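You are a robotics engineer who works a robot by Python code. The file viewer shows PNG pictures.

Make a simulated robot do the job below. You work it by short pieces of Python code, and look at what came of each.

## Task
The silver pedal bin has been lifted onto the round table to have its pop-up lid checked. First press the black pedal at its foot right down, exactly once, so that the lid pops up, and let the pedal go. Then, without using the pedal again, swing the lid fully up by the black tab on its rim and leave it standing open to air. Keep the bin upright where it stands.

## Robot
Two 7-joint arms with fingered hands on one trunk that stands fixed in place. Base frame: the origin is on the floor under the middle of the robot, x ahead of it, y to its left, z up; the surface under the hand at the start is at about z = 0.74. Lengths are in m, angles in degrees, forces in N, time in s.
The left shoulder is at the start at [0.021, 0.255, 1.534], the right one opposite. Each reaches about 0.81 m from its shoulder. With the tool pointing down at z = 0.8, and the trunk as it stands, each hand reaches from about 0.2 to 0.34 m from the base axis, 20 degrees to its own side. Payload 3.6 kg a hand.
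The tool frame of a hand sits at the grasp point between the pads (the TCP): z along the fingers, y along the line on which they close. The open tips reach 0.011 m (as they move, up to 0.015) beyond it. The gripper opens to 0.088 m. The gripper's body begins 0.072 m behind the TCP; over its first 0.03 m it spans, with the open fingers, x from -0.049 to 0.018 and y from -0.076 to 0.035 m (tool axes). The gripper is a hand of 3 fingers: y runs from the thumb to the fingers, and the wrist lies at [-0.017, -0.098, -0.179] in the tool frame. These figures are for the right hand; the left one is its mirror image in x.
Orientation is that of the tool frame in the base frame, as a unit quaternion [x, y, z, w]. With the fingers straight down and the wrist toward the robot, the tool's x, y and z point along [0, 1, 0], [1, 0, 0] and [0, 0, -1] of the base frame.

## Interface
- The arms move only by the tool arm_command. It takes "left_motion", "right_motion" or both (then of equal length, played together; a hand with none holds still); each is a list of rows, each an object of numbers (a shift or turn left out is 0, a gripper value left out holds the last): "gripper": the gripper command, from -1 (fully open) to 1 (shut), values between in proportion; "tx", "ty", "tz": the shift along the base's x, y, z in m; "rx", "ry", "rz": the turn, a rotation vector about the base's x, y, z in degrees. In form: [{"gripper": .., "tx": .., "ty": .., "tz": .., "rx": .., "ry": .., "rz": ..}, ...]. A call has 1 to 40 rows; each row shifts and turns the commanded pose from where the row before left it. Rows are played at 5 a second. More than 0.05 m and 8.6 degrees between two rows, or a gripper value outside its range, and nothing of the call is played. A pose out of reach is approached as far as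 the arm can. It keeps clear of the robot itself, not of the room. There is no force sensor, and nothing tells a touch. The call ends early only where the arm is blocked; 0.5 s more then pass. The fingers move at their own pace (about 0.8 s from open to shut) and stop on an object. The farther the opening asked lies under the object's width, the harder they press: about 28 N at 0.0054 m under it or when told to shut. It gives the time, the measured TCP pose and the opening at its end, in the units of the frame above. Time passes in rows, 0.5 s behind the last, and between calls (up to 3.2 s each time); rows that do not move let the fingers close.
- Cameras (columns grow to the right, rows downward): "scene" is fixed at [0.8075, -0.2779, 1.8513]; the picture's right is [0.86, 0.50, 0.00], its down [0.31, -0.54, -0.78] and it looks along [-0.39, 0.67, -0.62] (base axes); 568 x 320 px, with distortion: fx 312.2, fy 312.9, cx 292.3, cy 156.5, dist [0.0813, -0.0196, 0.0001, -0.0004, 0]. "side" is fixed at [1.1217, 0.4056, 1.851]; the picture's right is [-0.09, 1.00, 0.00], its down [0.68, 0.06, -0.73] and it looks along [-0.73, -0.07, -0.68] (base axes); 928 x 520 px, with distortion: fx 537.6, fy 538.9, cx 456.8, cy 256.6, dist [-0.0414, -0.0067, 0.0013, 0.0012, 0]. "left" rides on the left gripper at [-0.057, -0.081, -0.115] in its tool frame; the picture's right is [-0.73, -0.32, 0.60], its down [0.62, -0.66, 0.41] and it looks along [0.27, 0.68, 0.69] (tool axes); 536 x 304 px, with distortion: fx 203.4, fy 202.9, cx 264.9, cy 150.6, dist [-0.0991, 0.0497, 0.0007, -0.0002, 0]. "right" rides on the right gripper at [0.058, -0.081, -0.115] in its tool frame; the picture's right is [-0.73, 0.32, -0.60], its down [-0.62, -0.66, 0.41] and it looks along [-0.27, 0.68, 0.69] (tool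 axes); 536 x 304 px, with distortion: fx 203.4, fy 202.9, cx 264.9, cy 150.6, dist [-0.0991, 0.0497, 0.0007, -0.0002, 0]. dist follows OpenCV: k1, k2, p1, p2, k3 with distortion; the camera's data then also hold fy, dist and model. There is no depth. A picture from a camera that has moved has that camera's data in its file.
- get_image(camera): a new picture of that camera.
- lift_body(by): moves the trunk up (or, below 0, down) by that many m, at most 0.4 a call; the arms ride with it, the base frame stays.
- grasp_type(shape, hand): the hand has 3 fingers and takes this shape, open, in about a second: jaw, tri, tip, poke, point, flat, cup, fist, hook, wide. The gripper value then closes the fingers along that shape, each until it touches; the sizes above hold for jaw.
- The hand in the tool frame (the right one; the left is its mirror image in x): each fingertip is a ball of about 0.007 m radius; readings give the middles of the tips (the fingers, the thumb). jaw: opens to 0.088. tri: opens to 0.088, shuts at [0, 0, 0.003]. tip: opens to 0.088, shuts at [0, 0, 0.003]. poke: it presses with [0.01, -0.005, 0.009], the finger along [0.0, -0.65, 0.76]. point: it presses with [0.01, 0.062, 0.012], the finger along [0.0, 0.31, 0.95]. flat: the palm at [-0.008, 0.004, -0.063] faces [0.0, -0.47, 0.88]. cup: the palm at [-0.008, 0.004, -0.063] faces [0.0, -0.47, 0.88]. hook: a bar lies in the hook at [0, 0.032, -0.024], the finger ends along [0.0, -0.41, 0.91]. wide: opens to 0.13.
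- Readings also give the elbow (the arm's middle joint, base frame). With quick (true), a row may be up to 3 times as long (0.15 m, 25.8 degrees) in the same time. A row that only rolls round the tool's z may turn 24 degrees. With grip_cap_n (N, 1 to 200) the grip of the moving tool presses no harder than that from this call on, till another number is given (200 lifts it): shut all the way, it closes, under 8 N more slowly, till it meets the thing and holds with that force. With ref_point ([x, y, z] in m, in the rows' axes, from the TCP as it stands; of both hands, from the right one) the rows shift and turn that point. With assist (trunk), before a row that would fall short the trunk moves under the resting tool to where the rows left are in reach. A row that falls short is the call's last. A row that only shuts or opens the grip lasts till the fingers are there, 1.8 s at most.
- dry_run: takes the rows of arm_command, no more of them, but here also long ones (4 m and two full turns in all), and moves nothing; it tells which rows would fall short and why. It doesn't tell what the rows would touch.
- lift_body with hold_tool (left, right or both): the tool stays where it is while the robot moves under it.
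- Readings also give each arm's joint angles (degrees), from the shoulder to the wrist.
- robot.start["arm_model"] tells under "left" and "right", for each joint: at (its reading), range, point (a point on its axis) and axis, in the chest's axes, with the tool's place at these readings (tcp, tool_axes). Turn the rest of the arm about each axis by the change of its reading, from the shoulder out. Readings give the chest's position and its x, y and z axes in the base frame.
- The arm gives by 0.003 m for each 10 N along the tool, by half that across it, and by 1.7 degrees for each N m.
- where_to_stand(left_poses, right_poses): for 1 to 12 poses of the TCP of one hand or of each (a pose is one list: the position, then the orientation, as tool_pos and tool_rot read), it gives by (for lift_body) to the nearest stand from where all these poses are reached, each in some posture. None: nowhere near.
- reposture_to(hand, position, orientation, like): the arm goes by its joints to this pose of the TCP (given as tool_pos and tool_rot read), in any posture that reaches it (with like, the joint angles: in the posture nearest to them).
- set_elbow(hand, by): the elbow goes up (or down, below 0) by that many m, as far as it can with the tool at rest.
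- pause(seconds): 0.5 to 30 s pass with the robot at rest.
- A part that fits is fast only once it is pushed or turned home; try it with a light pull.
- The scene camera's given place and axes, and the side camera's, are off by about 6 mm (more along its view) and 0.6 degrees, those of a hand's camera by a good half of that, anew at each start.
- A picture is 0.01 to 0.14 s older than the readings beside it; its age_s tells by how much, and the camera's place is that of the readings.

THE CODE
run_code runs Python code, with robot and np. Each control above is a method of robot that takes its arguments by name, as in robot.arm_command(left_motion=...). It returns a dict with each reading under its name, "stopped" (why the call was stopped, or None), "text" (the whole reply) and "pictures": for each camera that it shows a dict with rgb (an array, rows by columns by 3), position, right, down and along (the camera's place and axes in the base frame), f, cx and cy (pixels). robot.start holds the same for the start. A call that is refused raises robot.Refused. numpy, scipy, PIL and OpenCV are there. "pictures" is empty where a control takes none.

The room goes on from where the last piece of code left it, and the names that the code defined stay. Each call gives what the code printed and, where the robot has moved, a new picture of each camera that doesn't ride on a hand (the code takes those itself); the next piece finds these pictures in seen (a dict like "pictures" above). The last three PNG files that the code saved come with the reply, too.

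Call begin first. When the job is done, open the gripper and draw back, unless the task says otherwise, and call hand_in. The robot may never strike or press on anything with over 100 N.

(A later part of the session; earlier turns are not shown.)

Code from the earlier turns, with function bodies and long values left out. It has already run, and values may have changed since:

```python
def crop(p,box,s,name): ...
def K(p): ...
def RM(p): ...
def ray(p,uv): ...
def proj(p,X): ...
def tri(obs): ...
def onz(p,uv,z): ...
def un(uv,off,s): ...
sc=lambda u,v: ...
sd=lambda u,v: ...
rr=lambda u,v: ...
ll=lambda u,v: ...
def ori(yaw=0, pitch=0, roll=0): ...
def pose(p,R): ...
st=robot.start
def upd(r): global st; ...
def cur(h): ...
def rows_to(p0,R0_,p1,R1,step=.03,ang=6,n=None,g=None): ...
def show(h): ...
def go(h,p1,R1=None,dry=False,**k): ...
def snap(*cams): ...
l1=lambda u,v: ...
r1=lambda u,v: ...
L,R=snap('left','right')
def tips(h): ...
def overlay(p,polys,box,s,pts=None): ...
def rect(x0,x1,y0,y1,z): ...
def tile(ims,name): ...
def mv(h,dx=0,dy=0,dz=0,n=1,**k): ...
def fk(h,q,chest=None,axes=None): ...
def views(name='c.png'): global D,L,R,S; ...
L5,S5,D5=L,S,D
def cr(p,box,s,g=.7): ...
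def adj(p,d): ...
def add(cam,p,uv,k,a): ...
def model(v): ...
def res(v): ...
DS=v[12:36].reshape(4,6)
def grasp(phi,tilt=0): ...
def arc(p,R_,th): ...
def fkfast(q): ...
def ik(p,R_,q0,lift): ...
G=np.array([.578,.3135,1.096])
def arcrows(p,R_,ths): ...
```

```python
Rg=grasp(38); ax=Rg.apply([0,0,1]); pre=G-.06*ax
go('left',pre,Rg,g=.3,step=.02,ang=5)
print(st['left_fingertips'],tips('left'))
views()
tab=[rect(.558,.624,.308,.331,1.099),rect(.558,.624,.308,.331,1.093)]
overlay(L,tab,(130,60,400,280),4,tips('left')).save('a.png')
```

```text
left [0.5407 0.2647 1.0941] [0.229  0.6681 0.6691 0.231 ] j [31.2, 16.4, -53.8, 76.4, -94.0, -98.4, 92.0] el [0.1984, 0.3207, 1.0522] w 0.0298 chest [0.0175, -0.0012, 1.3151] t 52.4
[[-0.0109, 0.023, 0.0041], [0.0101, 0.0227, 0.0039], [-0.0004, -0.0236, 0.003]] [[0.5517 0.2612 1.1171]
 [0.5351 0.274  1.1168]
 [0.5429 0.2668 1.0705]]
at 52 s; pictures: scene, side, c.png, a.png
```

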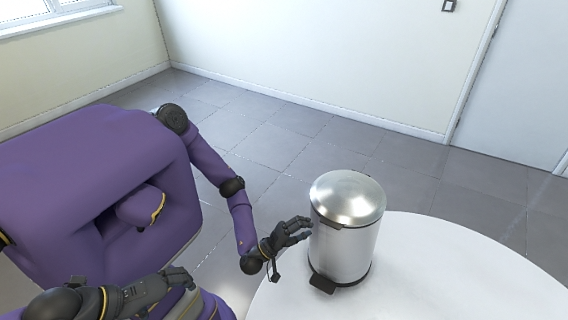

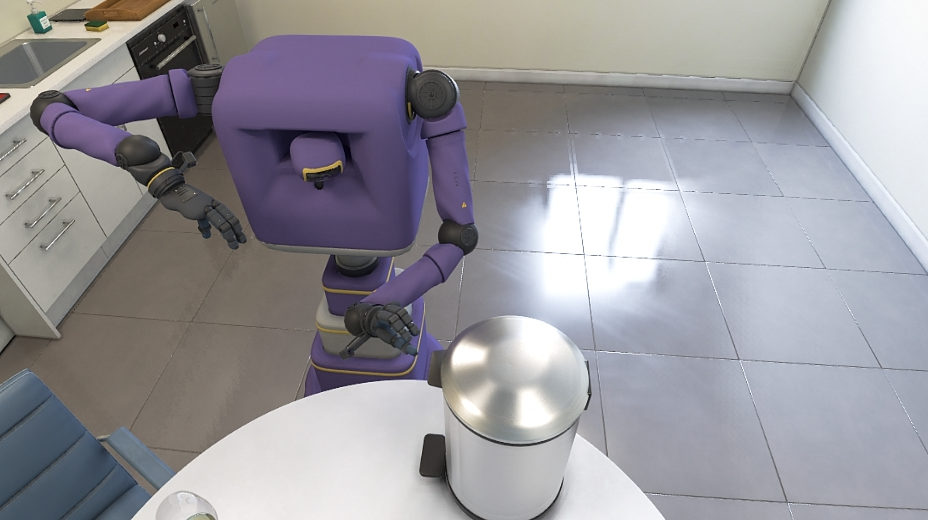

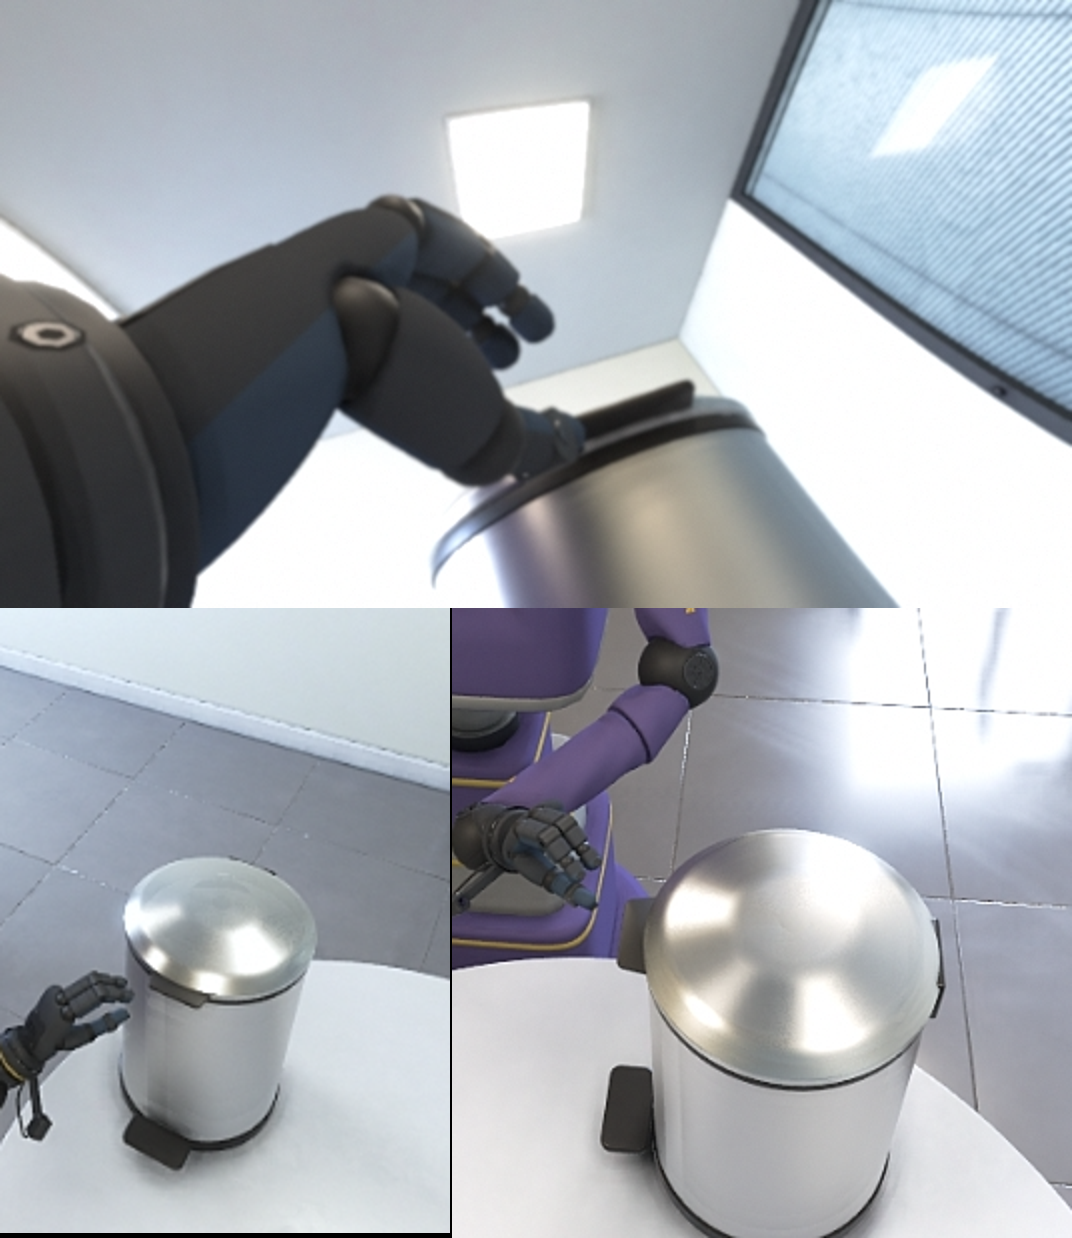

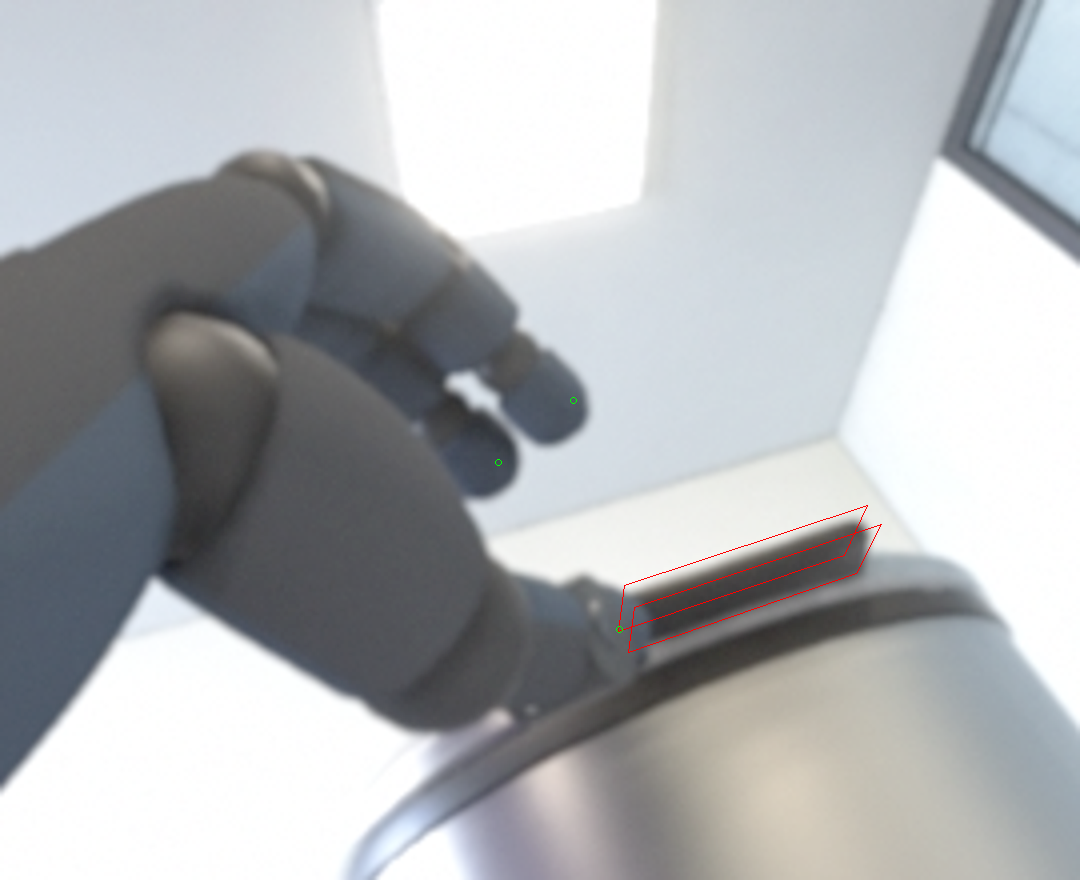

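```python
G=np.array([.578,.313,1.094])
go('left',G-.012*ax,Rg,step=.01)
print(tips('left'))
views()
tab=[rect(.558,.624,.308,.331,1.097),rect(.558,.624,.308,.331,1.091)]
tile([overlay(L,tab,(200,110,360,240),5,tips('left')),overlay(adj(D,DS[1]),tab,(390,315,470,405),7,tips('left')),overlay(adj(S,DS[0]),tab,(290,195,355,255),7,tips('left'))],'a.png')
```

```text
left [0.5711 0.3083 1.0943] [0.23  0.668 0.669 0.231] j [33.9, 18.7, -51.3, 71.0, -91.0, -94.4, 97.8] el [0.2084, 0.3345, 1.0666] w 0.0298 chest [0.0175, -0.0008, 1.3151] t 53.8
[[0.5822 0.3048 1.1173]
 [0.5655 0.3176 1.117 ]
 [0.5733 0.3104 1.0707]]
at 54 s; pictures: scene, side, c.png, a.png
```

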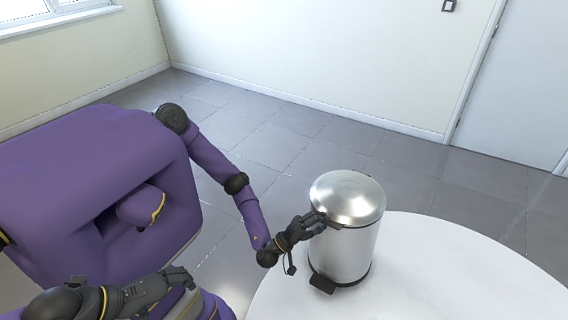

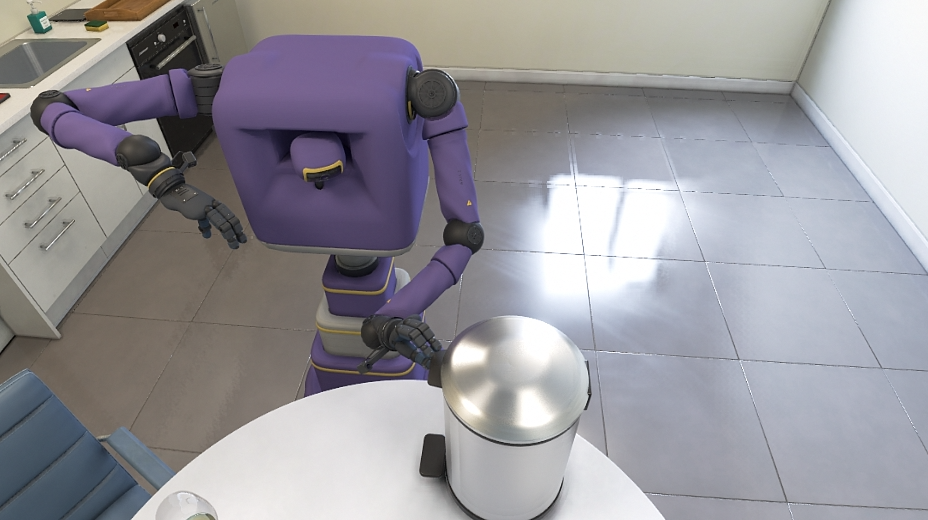

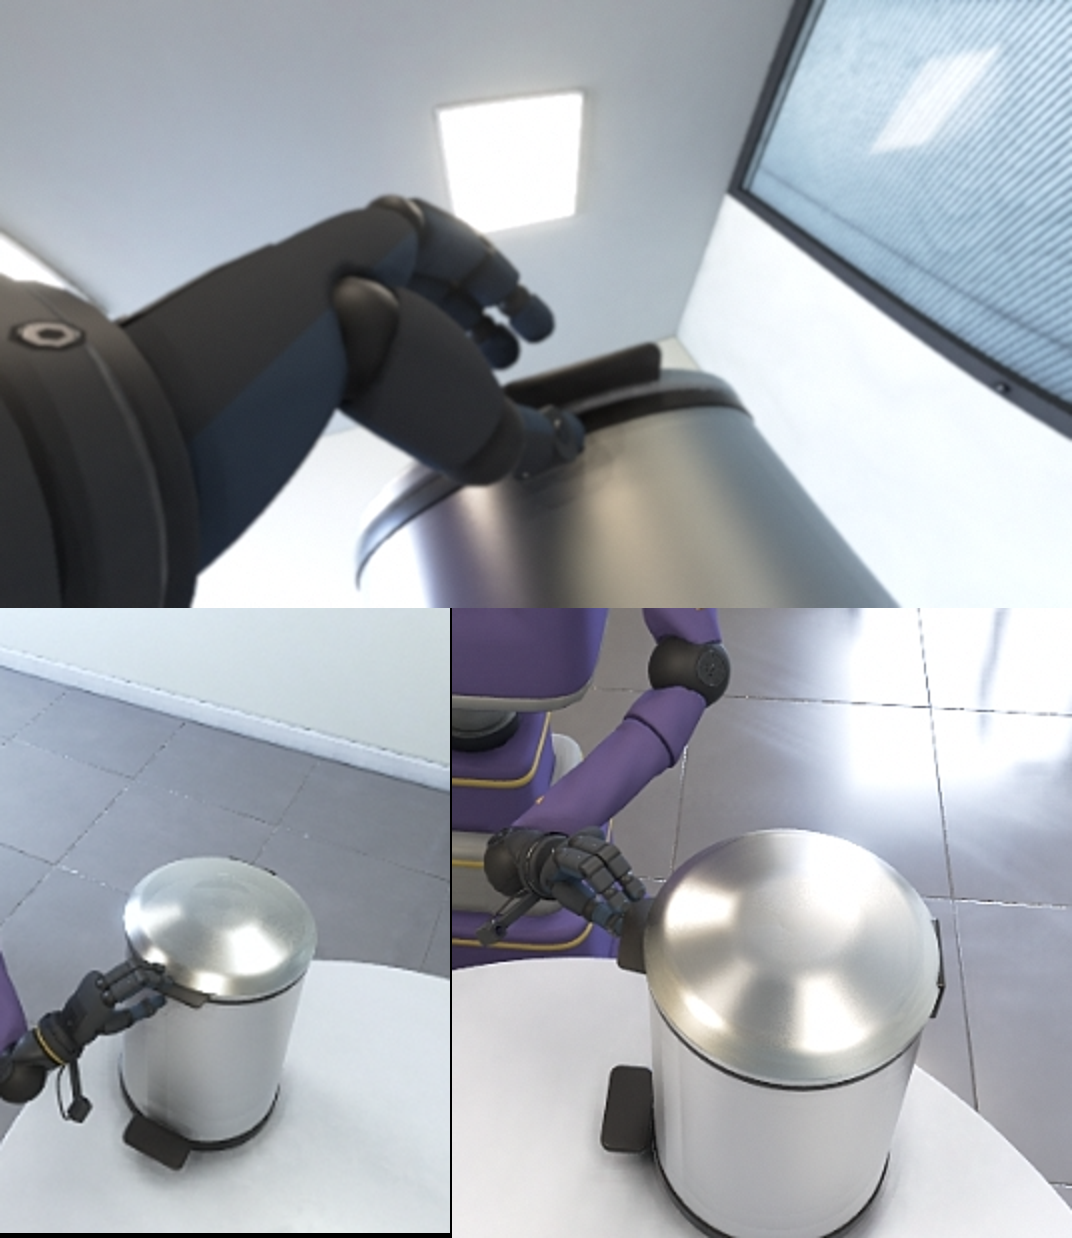

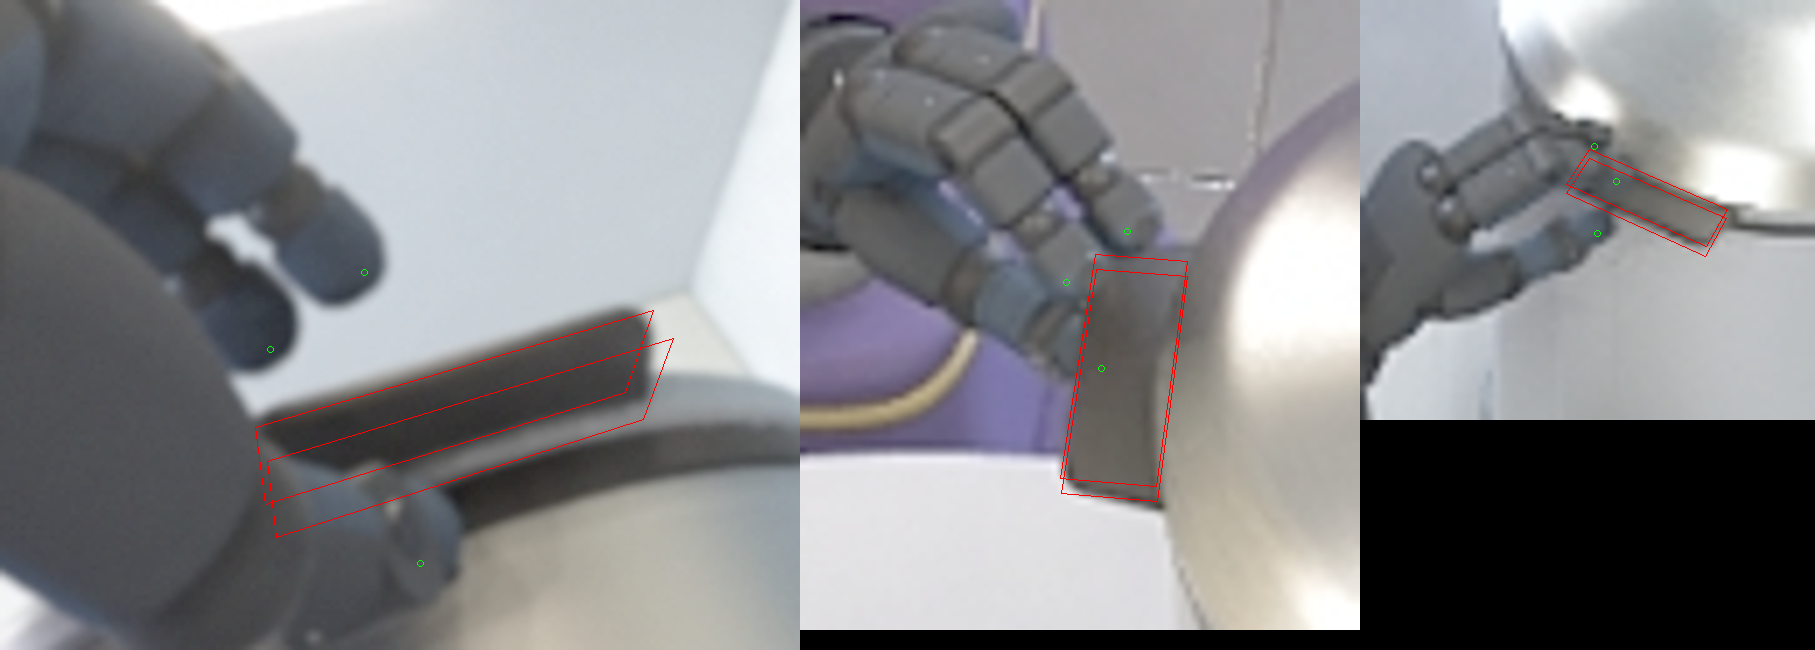

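```python
mv('left',.008,.007,.001,3)
upd(robot.arm_command(left_motion=[dict(gripper=.6),dict(gripper=.7)],grip_cap_n=12)); show('left')
print(tips('left'))
views()
tile([overlay(L,tab,(200,110,360,240),5,tips('left')),overlay(adj(D,DS[1]),[],(390,315,470,405),7,tips('left')),overlay(adj(S,DS[0]),[],(290,195,355,255),7,tips('left'))],'a.png')
```

```text
left [0.5787 0.3116 1.0966] [0.23   0.6681 0.6691 0.23  ] j [34.9, 18.5, -50.9, 69.3, -90.6, -93.6, 98.8] el [0.2148, 0.3324, 1.0696] w 0.0298 chest [0.0174, -0.0009, 1.3151] t 54.9
left [0.5781 0.3124 1.0964] [0.232 0.667 0.669 0.232] j [34.9, 18.5, -50.9, 69.2, -90.6, -93.6, 98.9] el [0.2148, 0.3324, 1.0696] w 0.0148 chest [0.0175, -0.0008, 1.3151] t 56.2
[[0.5881 0.3081 1.1091]
 [0.5717 0.3196 1.1095]
 [0.5796 0.314  1.0833]]
at 56 s; pictures: scene, side, c.png, a.png
```

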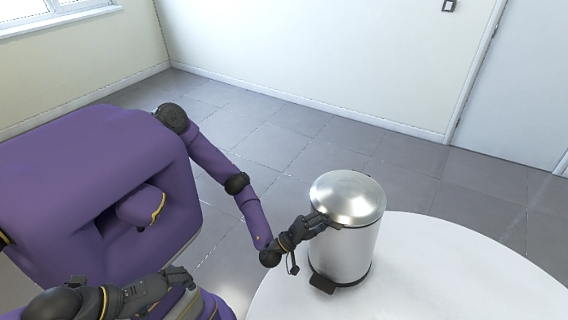

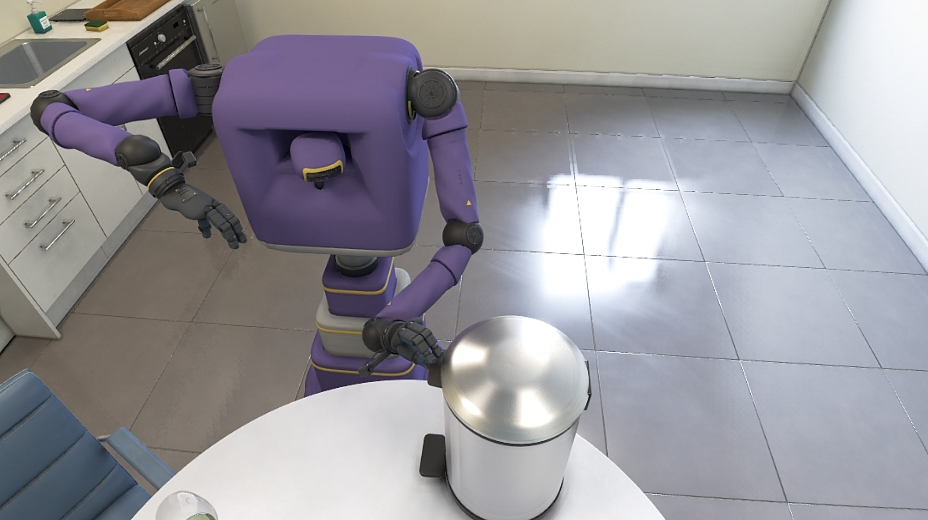

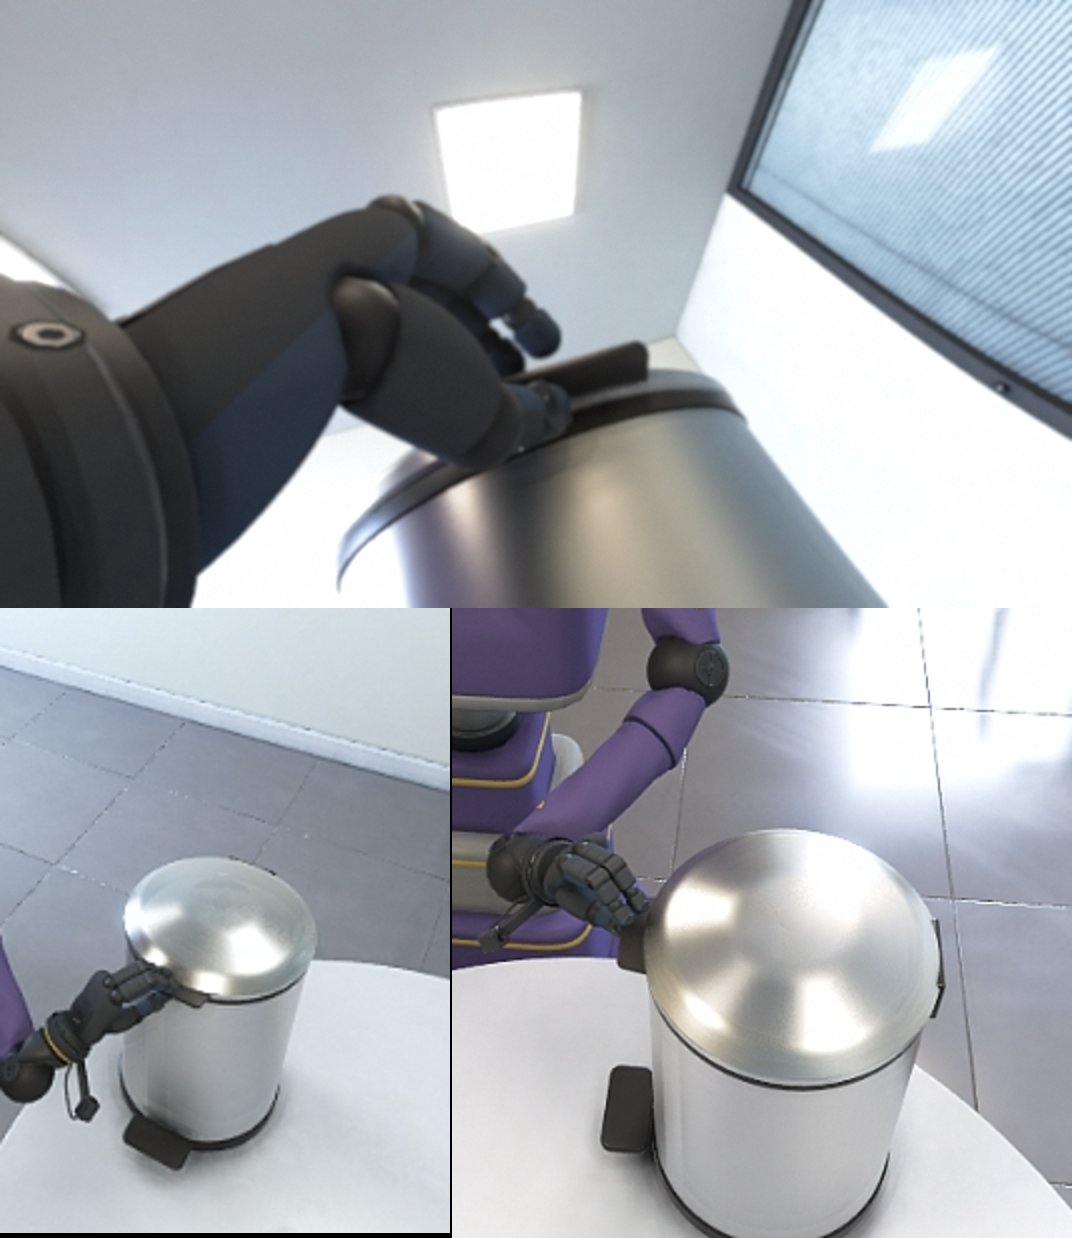

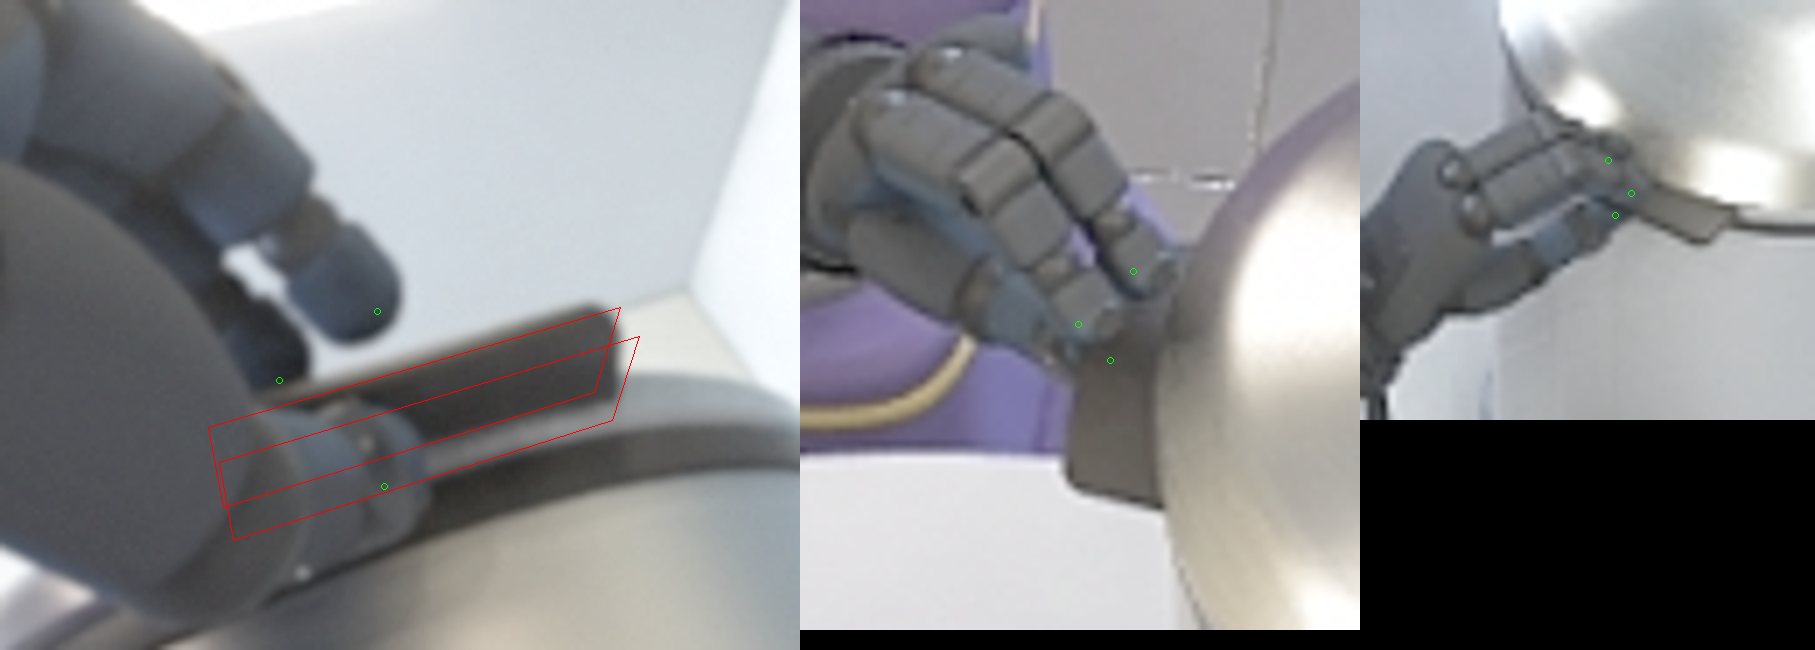

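```python
mv('left',.001,.002,-.001,1)
upd(robot.arm_command(left_motion=[dict(gripper=1),dict(gripper=1)],grip_cap_n=10)); show('left')
print(tips('left'))
views()
tile([overlay(L,[],(200,110,360,240),5,tips('left')),overlay(adj(D,DS[1]),[],(390,315,470,405),7,tips('left')),overlay(adj(S,DS[0]),[],(290,195,355,255),7,tips('left'))],'a.png')
Lg=L
```

```text
left [0.5779 0.3154 1.0961] [0.231  0.6671 0.6691 0.232 ] j [34.9, 18.7, -50.8, 69.1, -90.5, -93.4, 99.2] el [0.2115, 0.3315, 1.0686] w 0.0115 chest [0.0174, -0.0008, 1.3151] t 56.9
left [0.5779 0.3156 1.096 ] [0.2309 0.6677 0.6687 0.2319] j [34.8, 18.8, -50.8, 69.3, -90.5, -93.5, 99.1] el [0.211, 0.3336, 1.068] w 0.0008 chest [0.0185, 0.0001, 1.3147] t 58.6
[[0.5878 0.3116 1.1032]
 [0.572  0.3243 1.1038]
 [0.5787 0.3168 1.0864]]
at 59 s; pictures: scene, side, c.png, a.png
```

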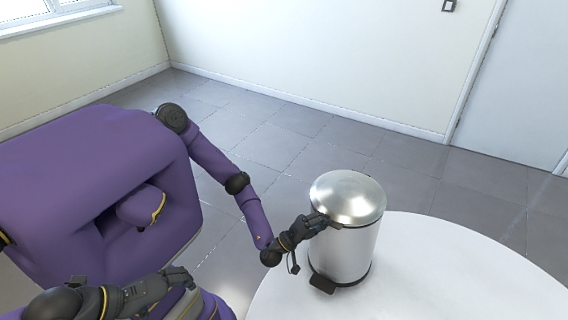

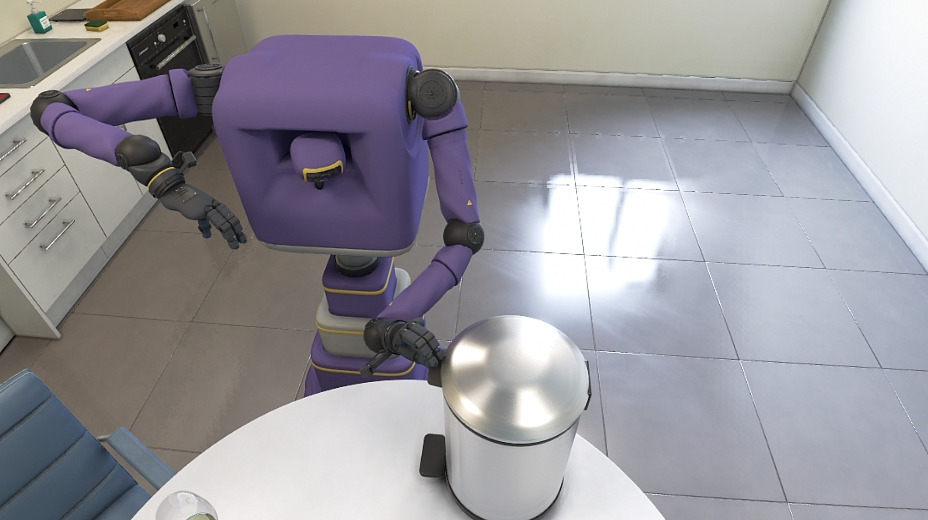

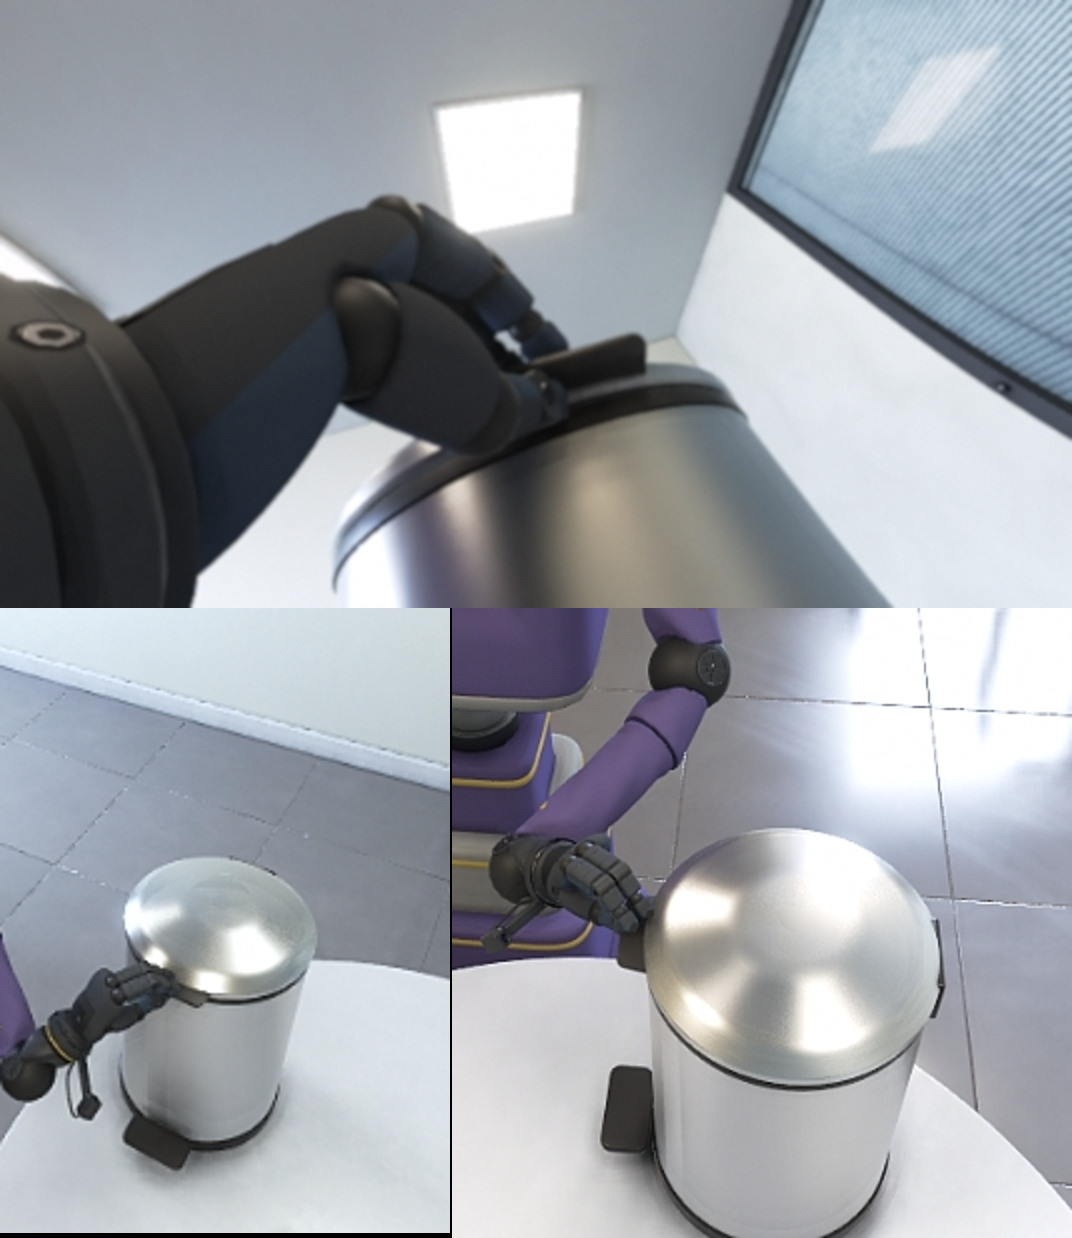

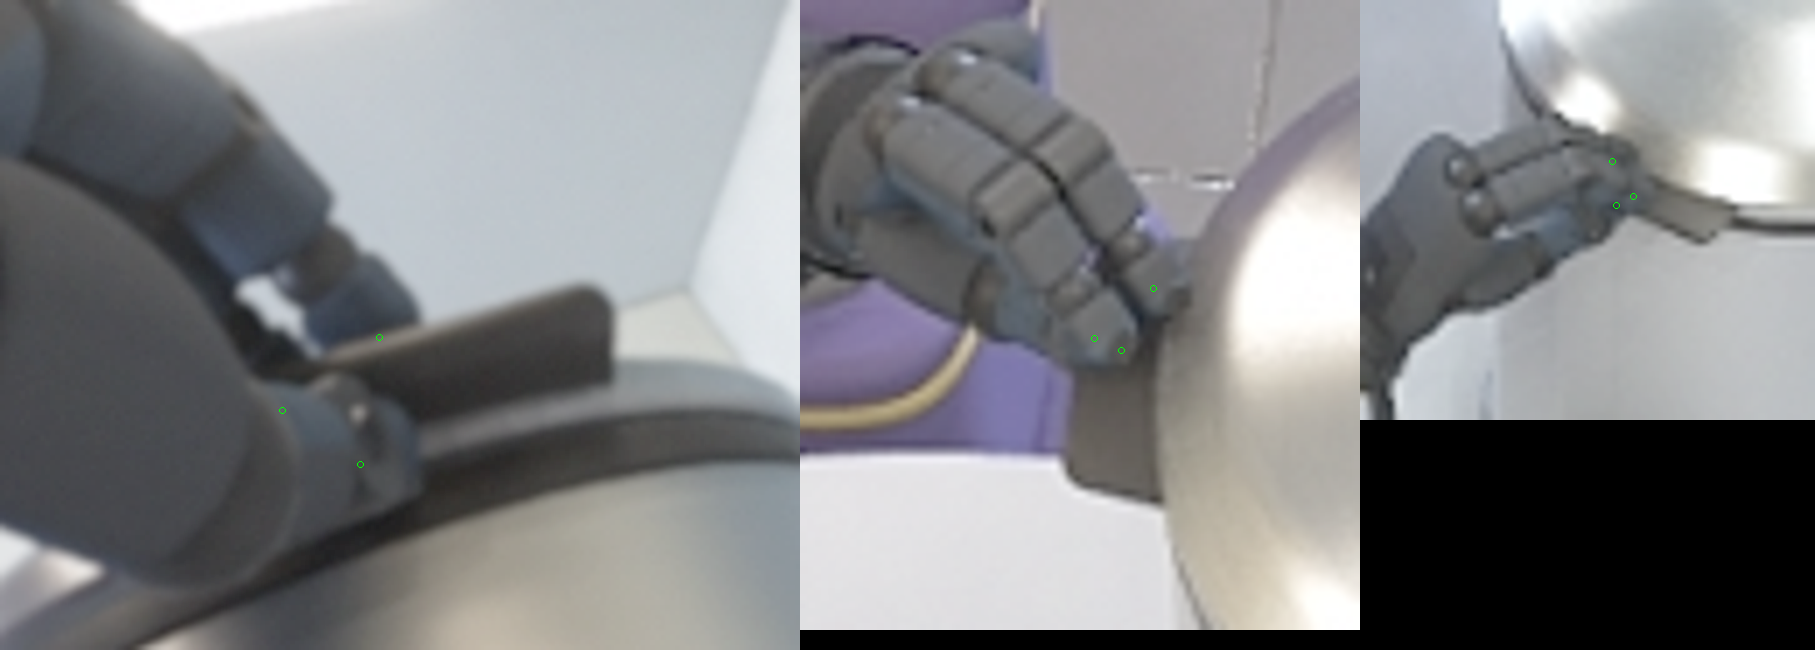

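```python
Gp=np.array([.578,.3152,1.096]); Rg=grasp(38); th=0
def swing(to,step=2.5):
    global th
    n=int(np.ceil(abs(to-th)/step)); rows=arcrows(Gp,Rg,np.linspace(th,to,n+1))
    upd(robot.arm_command(left_motion=rows)); th=to; show('left')
    p,R_=cur('left'); pe,Re=arc(Gp,Rg,th); print('th',th,'err',p-pe,(R_*Re.inv()).as_rotvec(degrees=True))
def check():
    views()
    tile([cr(Lg,(200,110,360,240),4),cr(L,(200,110,360,240),4)],'a.png')
    tile([cr(D5,(410,400,600,520),4),cr(D,(410,400,600,520),4)],'b.png')
swing(25); check()
```

```text
left [0.5791 0.3427 1.2078] [0.175 0.797 0.51  0.272] j [38.7, 20.4, -37.5, 95.8, -69.9, -92.6, 81.6] el [0.226, 0.3455, 1.0855] w 0.0002 chest [0.0173, 0.0002, 1.3149] t 60.9
th 25 err [0.0011 0.0013 0.0015] [0.2601 0.1866 0.1969]
at 61 s; pictures: scene, side, c.png, a.png, b.png
```

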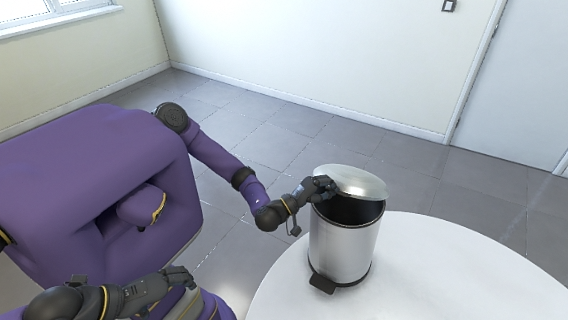

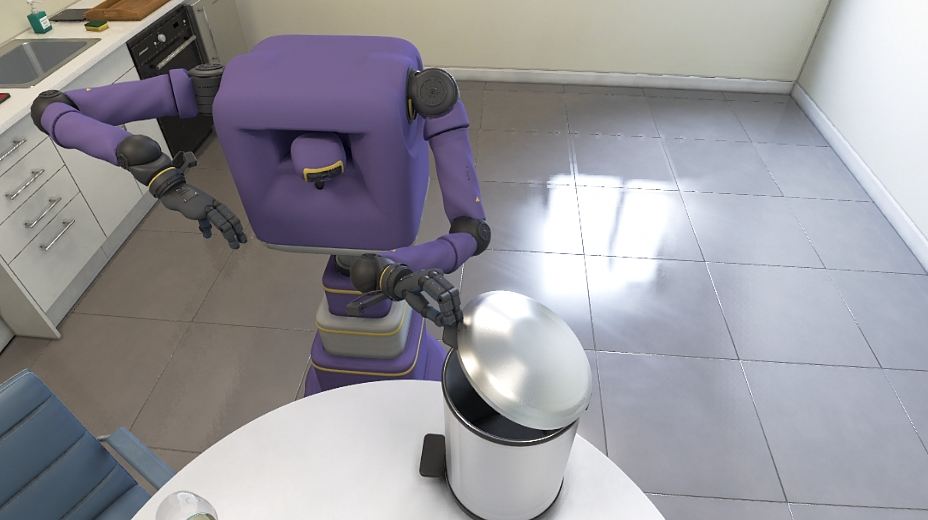

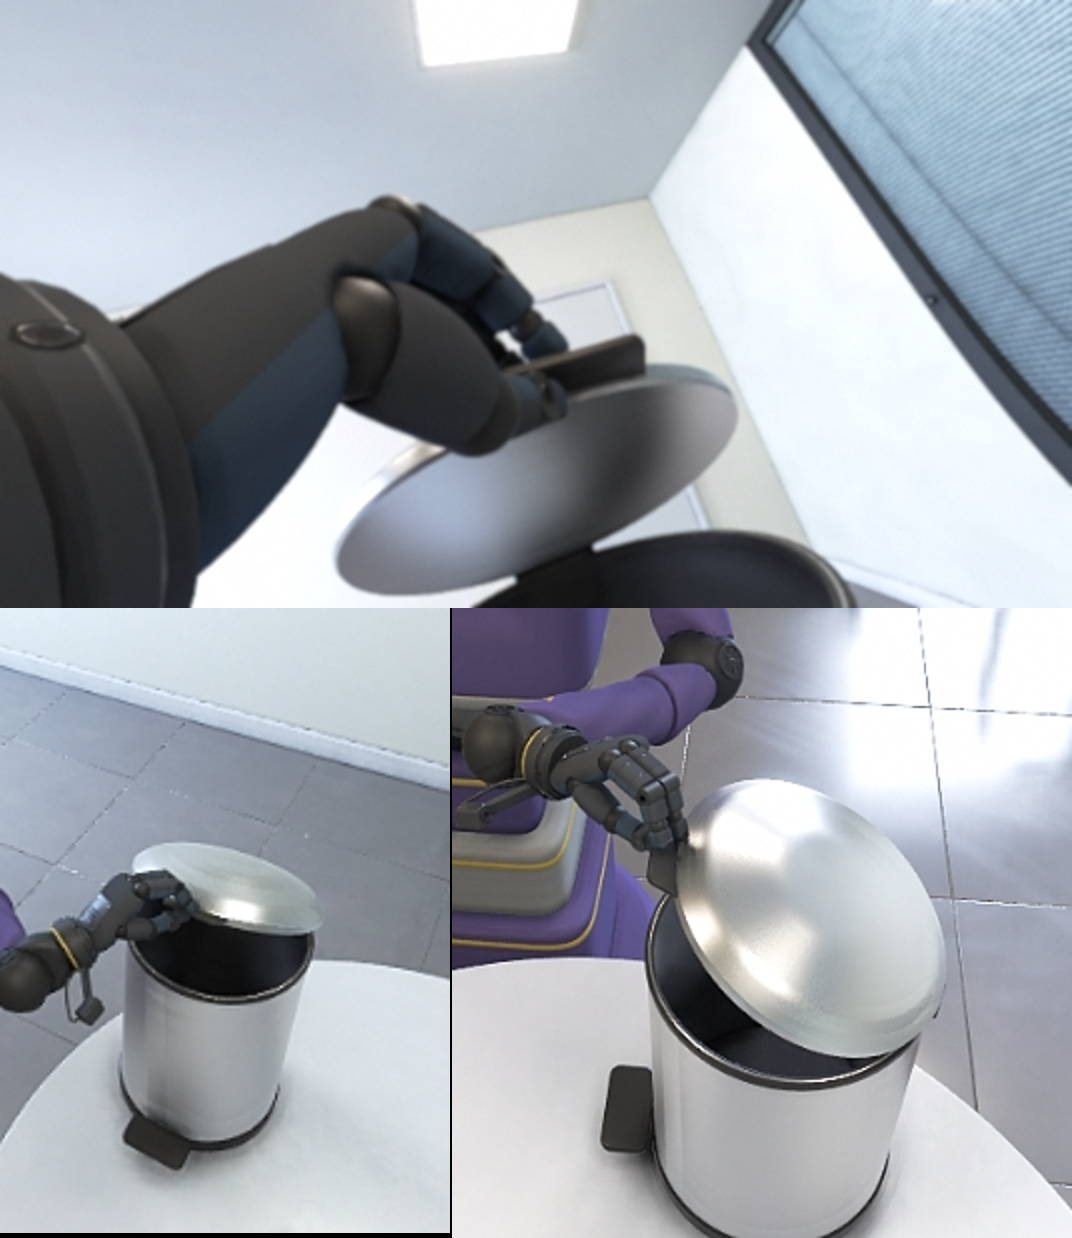

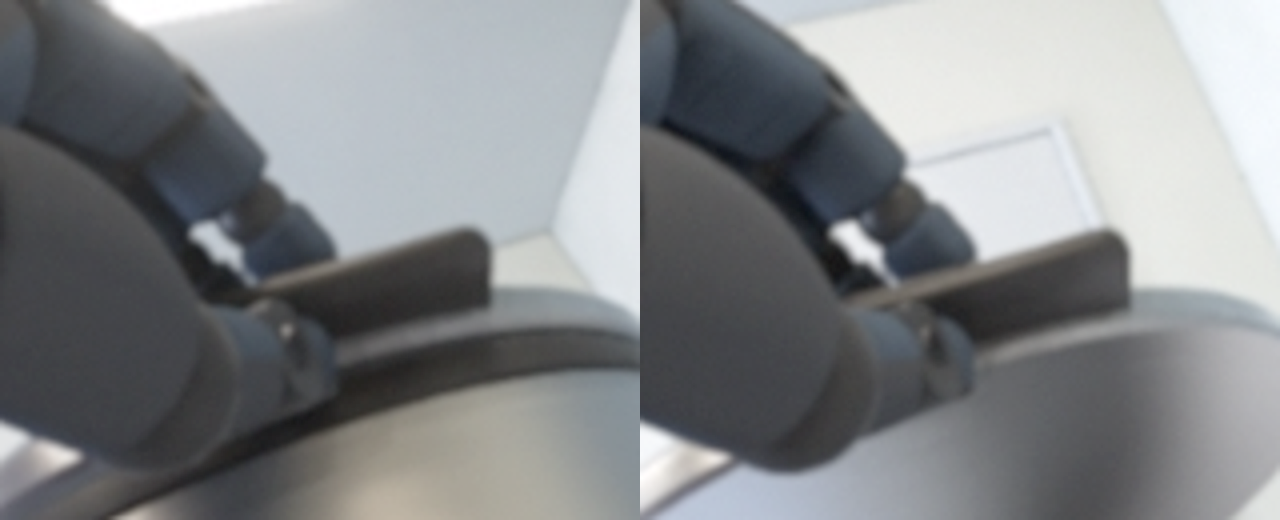

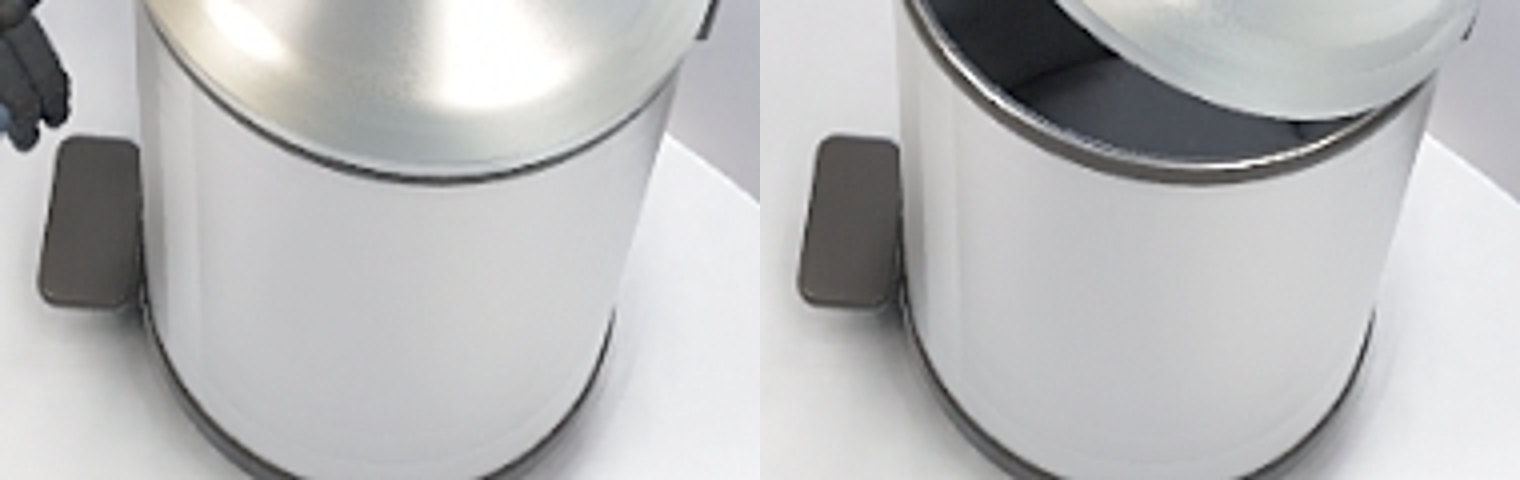

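```python
swing(60); check()
```

```text
left [0.5794 0.45   1.3194] [0.086  0.9136 0.2439 0.3139] j [54.1, 19.1, -9.2, 101.6, -38.9, -98.2, 65.6] el [0.2852, 0.3536, 1.1552] w 0.0 chest [0.019, 0.002, 1.3141] t 64.2
th 60 err [ 0.0014  0.0004 -0.0013] [-0.0276  0.1305 -0.1875]
at 64 s; pictures: scene, side, c.png, a.png, b.png
```

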